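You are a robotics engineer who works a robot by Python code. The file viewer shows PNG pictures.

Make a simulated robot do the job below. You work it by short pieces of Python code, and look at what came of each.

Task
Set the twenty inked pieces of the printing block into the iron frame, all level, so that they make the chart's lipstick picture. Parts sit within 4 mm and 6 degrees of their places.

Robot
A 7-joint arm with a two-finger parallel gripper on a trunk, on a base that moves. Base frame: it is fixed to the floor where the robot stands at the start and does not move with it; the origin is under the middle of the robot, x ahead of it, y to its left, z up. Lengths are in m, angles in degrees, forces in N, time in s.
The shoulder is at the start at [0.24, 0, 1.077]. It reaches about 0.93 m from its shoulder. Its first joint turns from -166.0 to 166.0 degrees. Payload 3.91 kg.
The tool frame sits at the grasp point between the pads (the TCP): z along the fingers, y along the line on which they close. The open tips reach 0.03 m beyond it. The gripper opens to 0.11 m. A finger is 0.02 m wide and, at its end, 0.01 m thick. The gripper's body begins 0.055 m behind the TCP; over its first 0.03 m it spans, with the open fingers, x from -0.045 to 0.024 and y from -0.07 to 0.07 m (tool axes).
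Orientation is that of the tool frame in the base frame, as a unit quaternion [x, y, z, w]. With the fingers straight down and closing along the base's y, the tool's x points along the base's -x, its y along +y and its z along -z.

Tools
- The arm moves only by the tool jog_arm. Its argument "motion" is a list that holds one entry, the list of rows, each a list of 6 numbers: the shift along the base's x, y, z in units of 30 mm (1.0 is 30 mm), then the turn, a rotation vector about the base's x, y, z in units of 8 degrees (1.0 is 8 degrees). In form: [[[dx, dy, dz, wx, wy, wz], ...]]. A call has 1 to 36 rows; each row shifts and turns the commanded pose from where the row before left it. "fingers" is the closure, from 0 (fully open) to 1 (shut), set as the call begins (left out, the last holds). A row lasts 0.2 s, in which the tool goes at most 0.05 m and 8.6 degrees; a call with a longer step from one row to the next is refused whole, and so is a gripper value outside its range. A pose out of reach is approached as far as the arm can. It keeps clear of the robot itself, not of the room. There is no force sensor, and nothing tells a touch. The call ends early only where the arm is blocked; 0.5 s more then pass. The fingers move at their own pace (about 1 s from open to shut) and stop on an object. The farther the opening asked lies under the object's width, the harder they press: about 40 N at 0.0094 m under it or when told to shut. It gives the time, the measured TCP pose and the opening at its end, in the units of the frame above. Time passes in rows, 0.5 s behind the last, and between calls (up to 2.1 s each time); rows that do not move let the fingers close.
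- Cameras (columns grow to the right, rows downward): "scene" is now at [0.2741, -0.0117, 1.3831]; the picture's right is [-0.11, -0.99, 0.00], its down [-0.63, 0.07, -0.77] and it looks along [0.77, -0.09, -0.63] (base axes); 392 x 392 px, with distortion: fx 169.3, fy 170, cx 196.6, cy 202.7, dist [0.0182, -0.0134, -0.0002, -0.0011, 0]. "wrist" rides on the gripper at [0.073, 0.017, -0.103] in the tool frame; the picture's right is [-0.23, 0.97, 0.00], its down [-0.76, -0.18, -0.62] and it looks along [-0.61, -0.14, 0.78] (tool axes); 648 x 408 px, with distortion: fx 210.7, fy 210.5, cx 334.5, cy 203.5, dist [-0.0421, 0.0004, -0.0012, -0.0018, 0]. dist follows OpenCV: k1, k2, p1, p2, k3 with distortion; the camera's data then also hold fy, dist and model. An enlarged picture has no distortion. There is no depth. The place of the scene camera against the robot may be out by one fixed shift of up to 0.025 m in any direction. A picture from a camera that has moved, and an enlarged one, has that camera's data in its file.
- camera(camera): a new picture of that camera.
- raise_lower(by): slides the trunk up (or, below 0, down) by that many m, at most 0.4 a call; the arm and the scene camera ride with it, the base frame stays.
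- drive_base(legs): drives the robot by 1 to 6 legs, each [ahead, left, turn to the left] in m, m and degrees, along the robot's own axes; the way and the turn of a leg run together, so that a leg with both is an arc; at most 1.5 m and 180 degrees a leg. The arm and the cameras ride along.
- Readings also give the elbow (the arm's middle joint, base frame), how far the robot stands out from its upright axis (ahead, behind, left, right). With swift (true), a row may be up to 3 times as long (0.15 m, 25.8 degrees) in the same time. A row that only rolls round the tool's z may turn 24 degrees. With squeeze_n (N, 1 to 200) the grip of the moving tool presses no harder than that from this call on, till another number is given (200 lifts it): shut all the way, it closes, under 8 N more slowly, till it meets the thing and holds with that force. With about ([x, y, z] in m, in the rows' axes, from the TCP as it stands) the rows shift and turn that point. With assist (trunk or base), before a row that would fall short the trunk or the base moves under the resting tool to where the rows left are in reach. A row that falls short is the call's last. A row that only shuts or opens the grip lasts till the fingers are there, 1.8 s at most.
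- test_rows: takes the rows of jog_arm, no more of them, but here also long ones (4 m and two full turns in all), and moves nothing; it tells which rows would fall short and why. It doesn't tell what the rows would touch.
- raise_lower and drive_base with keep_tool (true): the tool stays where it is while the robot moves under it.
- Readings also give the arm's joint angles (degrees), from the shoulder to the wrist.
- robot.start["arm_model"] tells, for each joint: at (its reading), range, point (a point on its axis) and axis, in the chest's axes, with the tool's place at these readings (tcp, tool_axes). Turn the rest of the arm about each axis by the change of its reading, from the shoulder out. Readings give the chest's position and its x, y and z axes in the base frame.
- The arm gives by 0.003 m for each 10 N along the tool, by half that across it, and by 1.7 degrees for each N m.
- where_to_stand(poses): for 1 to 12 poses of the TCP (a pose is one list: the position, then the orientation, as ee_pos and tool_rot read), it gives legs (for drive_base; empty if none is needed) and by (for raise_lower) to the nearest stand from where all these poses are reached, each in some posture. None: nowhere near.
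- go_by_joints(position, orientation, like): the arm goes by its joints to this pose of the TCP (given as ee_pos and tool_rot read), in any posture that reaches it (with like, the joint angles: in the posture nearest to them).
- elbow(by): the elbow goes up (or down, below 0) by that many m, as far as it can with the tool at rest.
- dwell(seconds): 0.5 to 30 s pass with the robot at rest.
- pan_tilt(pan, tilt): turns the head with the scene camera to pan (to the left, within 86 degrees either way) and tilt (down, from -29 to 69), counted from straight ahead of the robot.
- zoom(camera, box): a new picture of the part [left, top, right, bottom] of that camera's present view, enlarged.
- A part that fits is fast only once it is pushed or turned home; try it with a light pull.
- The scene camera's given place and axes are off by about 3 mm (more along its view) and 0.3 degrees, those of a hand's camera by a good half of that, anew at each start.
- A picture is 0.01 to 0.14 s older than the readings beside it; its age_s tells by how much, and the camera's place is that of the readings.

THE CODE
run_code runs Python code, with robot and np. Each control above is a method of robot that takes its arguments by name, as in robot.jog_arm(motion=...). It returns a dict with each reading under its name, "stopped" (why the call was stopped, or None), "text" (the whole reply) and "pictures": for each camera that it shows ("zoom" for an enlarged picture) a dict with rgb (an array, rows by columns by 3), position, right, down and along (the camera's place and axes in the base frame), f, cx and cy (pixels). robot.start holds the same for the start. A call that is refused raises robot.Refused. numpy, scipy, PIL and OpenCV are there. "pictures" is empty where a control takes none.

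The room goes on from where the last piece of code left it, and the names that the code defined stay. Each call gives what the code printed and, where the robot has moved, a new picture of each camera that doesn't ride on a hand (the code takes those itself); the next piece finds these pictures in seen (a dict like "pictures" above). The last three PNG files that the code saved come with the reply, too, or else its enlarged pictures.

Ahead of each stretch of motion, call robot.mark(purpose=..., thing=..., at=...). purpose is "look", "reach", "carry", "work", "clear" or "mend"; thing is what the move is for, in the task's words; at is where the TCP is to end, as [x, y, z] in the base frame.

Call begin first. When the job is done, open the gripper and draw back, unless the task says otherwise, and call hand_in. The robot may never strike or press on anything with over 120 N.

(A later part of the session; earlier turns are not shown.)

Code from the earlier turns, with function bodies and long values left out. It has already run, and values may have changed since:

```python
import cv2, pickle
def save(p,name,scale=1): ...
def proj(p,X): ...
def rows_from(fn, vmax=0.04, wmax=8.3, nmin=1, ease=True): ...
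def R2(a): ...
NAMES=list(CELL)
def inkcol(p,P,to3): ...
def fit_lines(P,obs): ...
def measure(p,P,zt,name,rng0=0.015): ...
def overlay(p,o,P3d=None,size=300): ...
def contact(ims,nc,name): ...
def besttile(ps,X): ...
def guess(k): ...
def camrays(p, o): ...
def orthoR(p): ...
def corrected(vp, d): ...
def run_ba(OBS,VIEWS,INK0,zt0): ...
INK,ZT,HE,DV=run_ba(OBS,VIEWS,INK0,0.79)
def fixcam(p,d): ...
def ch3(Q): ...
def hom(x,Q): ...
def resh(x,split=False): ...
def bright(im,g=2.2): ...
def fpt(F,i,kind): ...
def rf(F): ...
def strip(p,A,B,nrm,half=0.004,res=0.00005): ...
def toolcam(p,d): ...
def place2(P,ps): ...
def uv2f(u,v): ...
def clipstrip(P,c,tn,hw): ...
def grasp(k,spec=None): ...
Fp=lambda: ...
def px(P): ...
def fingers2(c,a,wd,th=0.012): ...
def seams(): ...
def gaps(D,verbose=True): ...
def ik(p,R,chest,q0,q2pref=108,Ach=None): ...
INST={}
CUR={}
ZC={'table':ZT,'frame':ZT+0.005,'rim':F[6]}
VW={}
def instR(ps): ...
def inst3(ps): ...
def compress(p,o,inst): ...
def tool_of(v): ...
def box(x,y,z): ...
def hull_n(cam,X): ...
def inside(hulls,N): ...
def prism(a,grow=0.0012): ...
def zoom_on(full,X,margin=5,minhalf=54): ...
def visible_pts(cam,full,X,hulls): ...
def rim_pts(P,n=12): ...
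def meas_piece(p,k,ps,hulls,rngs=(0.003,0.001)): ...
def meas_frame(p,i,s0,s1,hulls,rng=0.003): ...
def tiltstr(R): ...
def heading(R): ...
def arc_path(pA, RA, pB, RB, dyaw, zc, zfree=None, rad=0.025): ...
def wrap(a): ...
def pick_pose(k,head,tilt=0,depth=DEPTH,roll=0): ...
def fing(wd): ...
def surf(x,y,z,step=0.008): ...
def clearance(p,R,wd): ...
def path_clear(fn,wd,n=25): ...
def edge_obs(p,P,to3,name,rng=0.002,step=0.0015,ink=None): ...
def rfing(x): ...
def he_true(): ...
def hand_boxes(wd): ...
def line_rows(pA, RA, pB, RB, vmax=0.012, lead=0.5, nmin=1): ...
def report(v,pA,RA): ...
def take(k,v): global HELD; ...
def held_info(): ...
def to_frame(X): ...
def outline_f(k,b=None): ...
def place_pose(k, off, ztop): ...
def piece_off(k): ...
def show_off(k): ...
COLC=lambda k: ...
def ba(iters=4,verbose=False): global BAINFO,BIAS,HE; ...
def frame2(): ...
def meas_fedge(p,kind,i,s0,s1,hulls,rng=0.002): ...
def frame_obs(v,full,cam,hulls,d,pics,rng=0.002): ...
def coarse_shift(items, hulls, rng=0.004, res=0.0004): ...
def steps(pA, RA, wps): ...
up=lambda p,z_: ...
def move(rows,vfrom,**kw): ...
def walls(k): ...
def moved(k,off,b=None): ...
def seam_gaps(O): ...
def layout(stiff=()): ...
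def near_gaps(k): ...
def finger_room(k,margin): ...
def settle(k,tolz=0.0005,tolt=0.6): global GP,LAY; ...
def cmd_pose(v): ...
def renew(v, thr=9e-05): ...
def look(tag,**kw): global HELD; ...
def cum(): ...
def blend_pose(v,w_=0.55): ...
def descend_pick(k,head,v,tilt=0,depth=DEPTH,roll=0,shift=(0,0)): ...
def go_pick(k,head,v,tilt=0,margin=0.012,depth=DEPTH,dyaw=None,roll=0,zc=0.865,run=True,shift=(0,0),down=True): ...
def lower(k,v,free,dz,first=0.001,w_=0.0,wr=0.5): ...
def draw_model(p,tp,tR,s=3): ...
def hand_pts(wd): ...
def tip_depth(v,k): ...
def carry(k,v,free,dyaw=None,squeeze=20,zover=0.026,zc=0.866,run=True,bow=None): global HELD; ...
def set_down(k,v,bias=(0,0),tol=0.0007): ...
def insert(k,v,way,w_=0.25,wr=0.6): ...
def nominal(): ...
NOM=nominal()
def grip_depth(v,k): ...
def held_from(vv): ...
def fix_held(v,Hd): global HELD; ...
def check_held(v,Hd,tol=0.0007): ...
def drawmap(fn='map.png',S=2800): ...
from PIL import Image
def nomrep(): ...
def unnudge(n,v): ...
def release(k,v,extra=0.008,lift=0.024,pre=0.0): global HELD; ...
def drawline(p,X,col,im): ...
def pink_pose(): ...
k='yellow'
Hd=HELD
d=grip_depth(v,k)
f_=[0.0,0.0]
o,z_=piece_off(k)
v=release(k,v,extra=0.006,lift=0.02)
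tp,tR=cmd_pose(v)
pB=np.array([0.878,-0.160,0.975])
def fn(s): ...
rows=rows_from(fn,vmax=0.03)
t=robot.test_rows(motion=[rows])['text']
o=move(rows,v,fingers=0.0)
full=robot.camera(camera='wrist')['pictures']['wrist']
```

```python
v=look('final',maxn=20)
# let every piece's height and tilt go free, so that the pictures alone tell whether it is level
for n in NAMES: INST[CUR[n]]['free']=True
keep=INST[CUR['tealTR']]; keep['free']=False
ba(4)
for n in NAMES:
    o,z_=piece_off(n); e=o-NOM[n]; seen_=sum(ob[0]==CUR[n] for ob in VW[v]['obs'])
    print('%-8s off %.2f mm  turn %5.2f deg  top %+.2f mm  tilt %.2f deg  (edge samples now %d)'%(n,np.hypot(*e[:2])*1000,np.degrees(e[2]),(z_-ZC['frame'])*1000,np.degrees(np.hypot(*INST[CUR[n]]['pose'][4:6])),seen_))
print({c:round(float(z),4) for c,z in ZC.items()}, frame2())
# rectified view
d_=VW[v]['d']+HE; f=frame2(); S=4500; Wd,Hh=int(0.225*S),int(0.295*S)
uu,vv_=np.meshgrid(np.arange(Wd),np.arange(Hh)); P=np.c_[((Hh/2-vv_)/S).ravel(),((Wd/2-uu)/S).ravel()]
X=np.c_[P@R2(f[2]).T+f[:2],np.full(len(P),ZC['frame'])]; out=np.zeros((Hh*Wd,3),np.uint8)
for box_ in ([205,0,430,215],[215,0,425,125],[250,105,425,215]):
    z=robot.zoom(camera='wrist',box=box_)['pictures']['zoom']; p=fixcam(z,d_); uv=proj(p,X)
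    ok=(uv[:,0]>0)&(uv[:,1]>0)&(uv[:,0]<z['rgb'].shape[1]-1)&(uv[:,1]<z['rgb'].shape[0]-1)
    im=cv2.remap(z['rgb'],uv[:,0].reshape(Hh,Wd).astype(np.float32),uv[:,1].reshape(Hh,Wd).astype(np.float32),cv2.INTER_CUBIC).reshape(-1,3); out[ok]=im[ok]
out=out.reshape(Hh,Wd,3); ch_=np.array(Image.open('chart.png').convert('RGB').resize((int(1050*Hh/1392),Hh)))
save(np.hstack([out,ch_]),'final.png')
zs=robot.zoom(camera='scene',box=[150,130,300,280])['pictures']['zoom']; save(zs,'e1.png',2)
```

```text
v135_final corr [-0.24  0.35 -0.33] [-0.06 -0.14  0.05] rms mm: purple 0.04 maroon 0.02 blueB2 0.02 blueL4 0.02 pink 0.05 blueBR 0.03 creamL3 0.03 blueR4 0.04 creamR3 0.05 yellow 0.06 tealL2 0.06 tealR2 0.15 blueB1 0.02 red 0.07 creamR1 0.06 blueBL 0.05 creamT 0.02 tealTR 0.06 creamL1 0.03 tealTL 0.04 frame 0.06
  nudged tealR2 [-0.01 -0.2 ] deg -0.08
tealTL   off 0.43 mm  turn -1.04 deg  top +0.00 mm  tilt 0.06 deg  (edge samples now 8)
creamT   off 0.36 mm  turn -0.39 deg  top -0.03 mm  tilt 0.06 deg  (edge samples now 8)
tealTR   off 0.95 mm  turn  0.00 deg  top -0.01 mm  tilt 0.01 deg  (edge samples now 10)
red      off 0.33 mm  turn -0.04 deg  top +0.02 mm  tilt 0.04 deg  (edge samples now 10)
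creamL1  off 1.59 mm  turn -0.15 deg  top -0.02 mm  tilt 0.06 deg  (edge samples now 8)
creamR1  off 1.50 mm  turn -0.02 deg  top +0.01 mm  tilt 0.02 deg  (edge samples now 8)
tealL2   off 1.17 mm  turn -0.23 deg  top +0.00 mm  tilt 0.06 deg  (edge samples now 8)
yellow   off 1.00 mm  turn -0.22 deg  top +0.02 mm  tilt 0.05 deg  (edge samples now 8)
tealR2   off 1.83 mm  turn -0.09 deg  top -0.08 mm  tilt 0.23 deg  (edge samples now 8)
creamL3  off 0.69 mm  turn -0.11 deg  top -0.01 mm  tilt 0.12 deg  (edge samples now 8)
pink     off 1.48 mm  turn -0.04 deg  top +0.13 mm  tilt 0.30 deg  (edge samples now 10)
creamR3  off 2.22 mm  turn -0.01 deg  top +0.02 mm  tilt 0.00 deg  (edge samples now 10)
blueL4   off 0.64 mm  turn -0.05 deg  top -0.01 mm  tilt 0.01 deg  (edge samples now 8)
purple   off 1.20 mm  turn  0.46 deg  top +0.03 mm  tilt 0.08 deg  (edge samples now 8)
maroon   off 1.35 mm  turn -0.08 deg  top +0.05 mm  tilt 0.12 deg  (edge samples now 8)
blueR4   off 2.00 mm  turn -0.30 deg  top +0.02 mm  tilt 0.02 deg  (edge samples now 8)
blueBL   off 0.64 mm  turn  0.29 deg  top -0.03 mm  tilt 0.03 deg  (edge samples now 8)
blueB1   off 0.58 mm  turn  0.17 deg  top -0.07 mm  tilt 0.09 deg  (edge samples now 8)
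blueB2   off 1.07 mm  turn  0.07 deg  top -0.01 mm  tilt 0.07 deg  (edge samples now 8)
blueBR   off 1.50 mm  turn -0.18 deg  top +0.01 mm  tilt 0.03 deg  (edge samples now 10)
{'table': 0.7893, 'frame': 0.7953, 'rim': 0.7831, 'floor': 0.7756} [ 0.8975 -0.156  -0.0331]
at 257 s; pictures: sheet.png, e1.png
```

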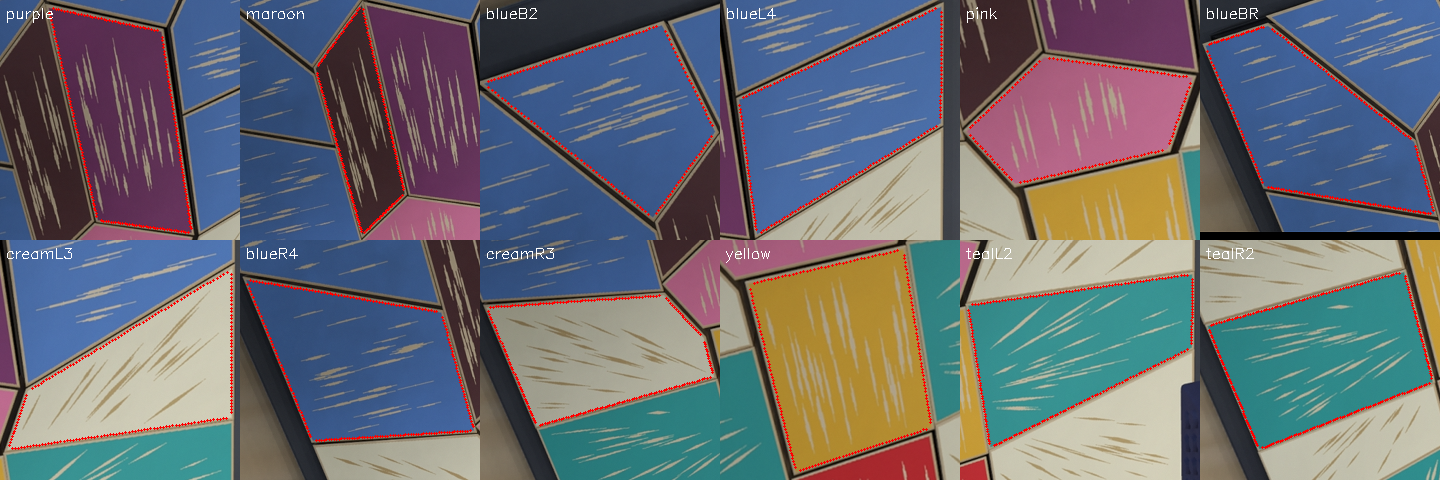

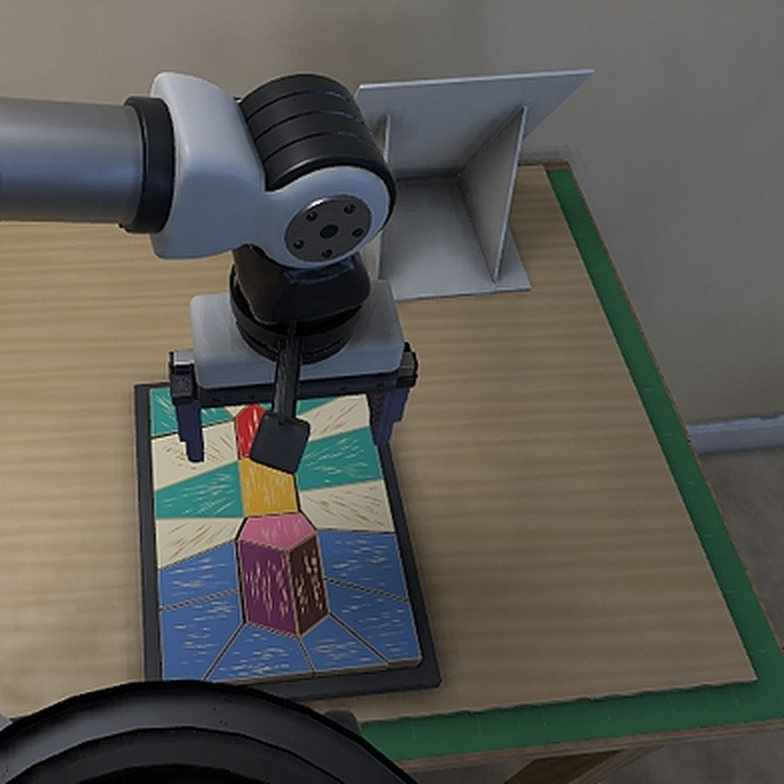

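View /workdir/runs/start0/final.png

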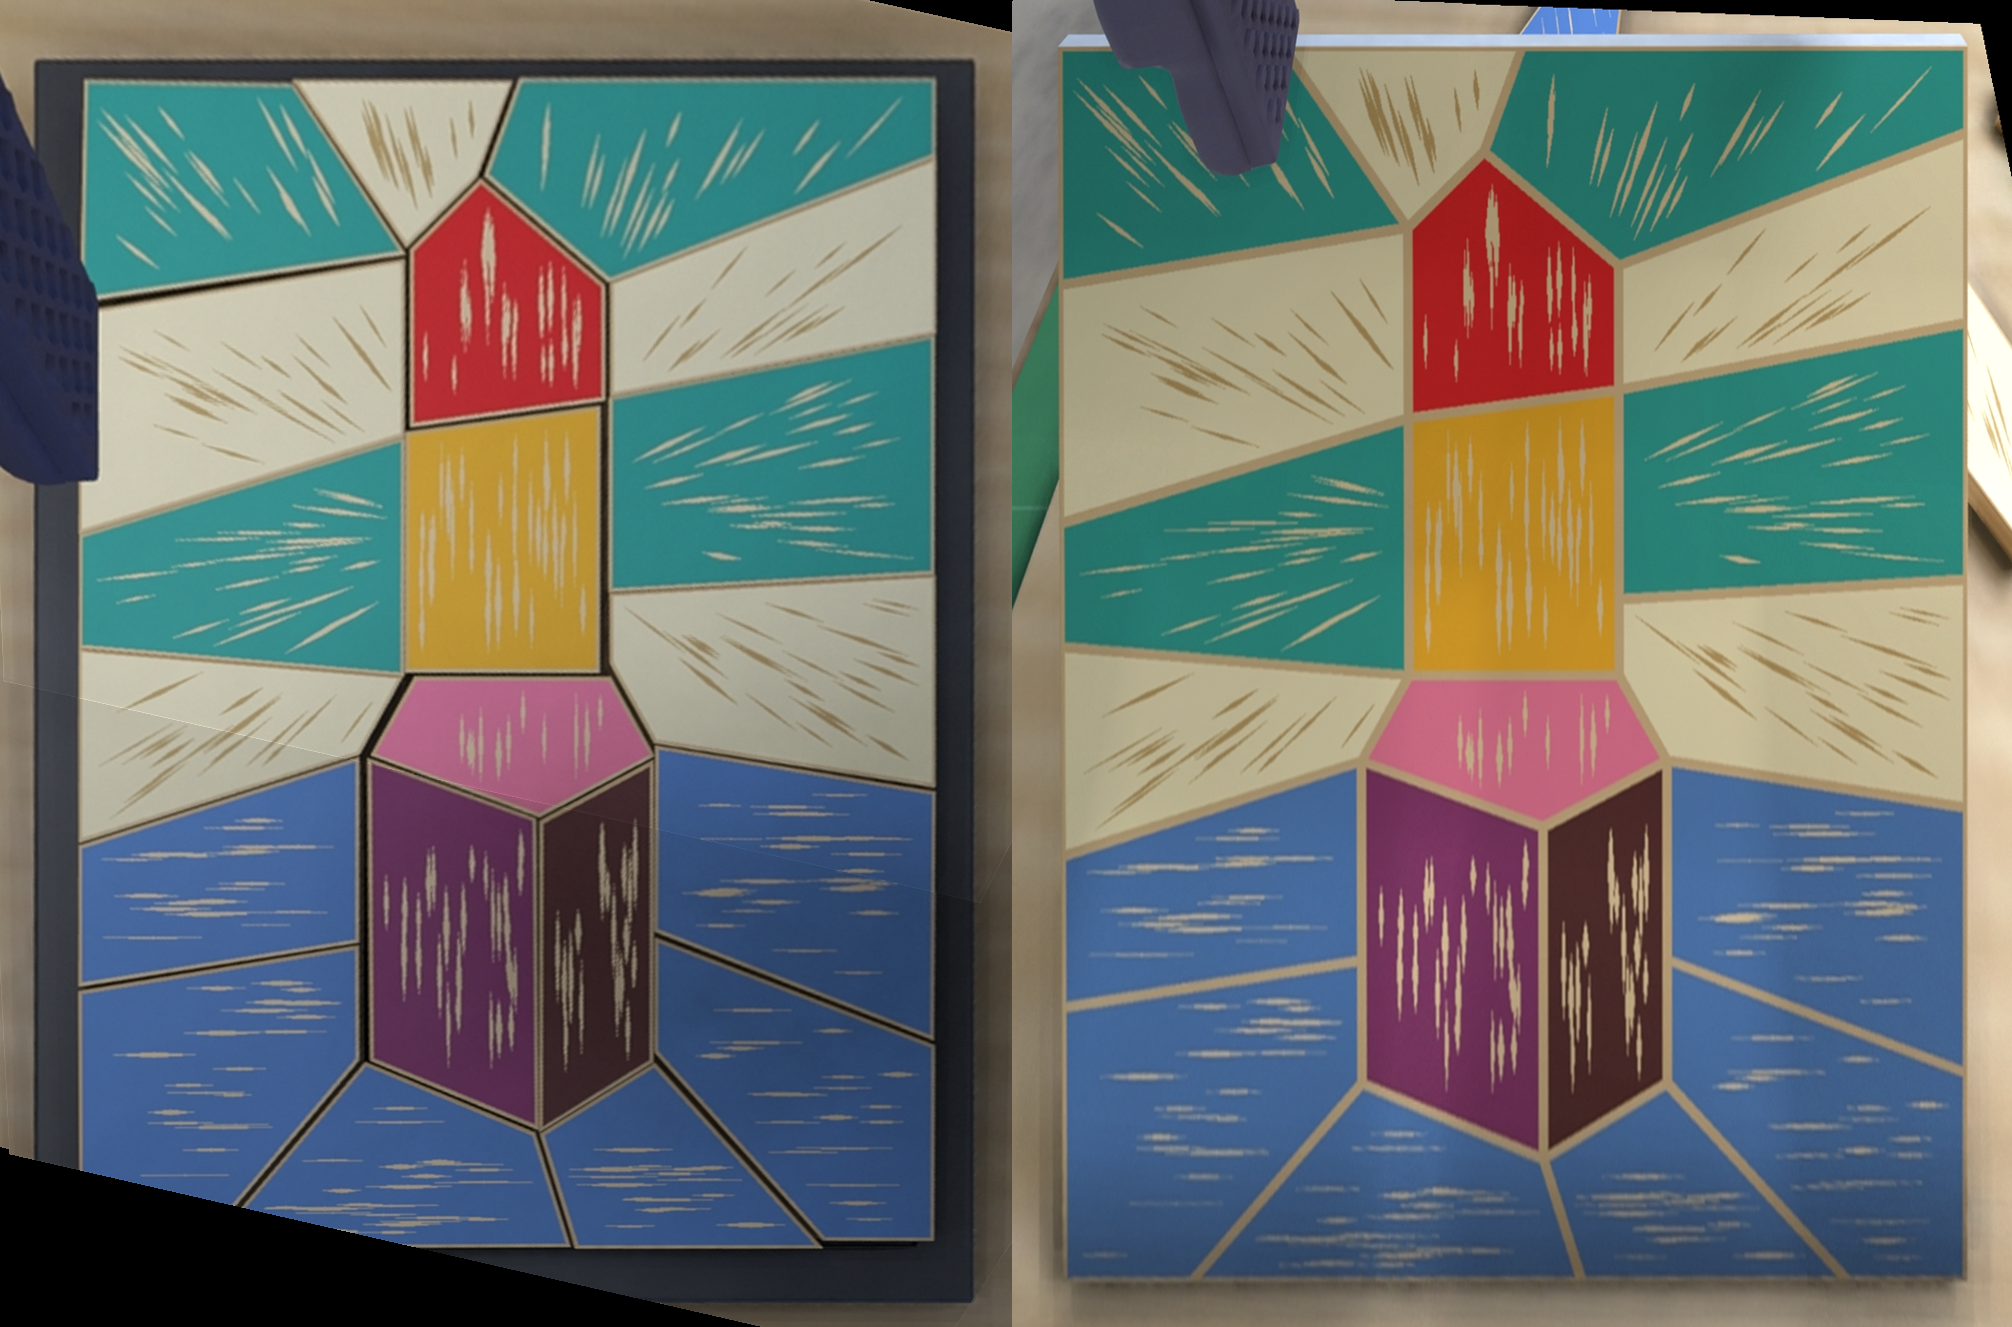

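Request:
hand_in()

```text
Handed in.
```

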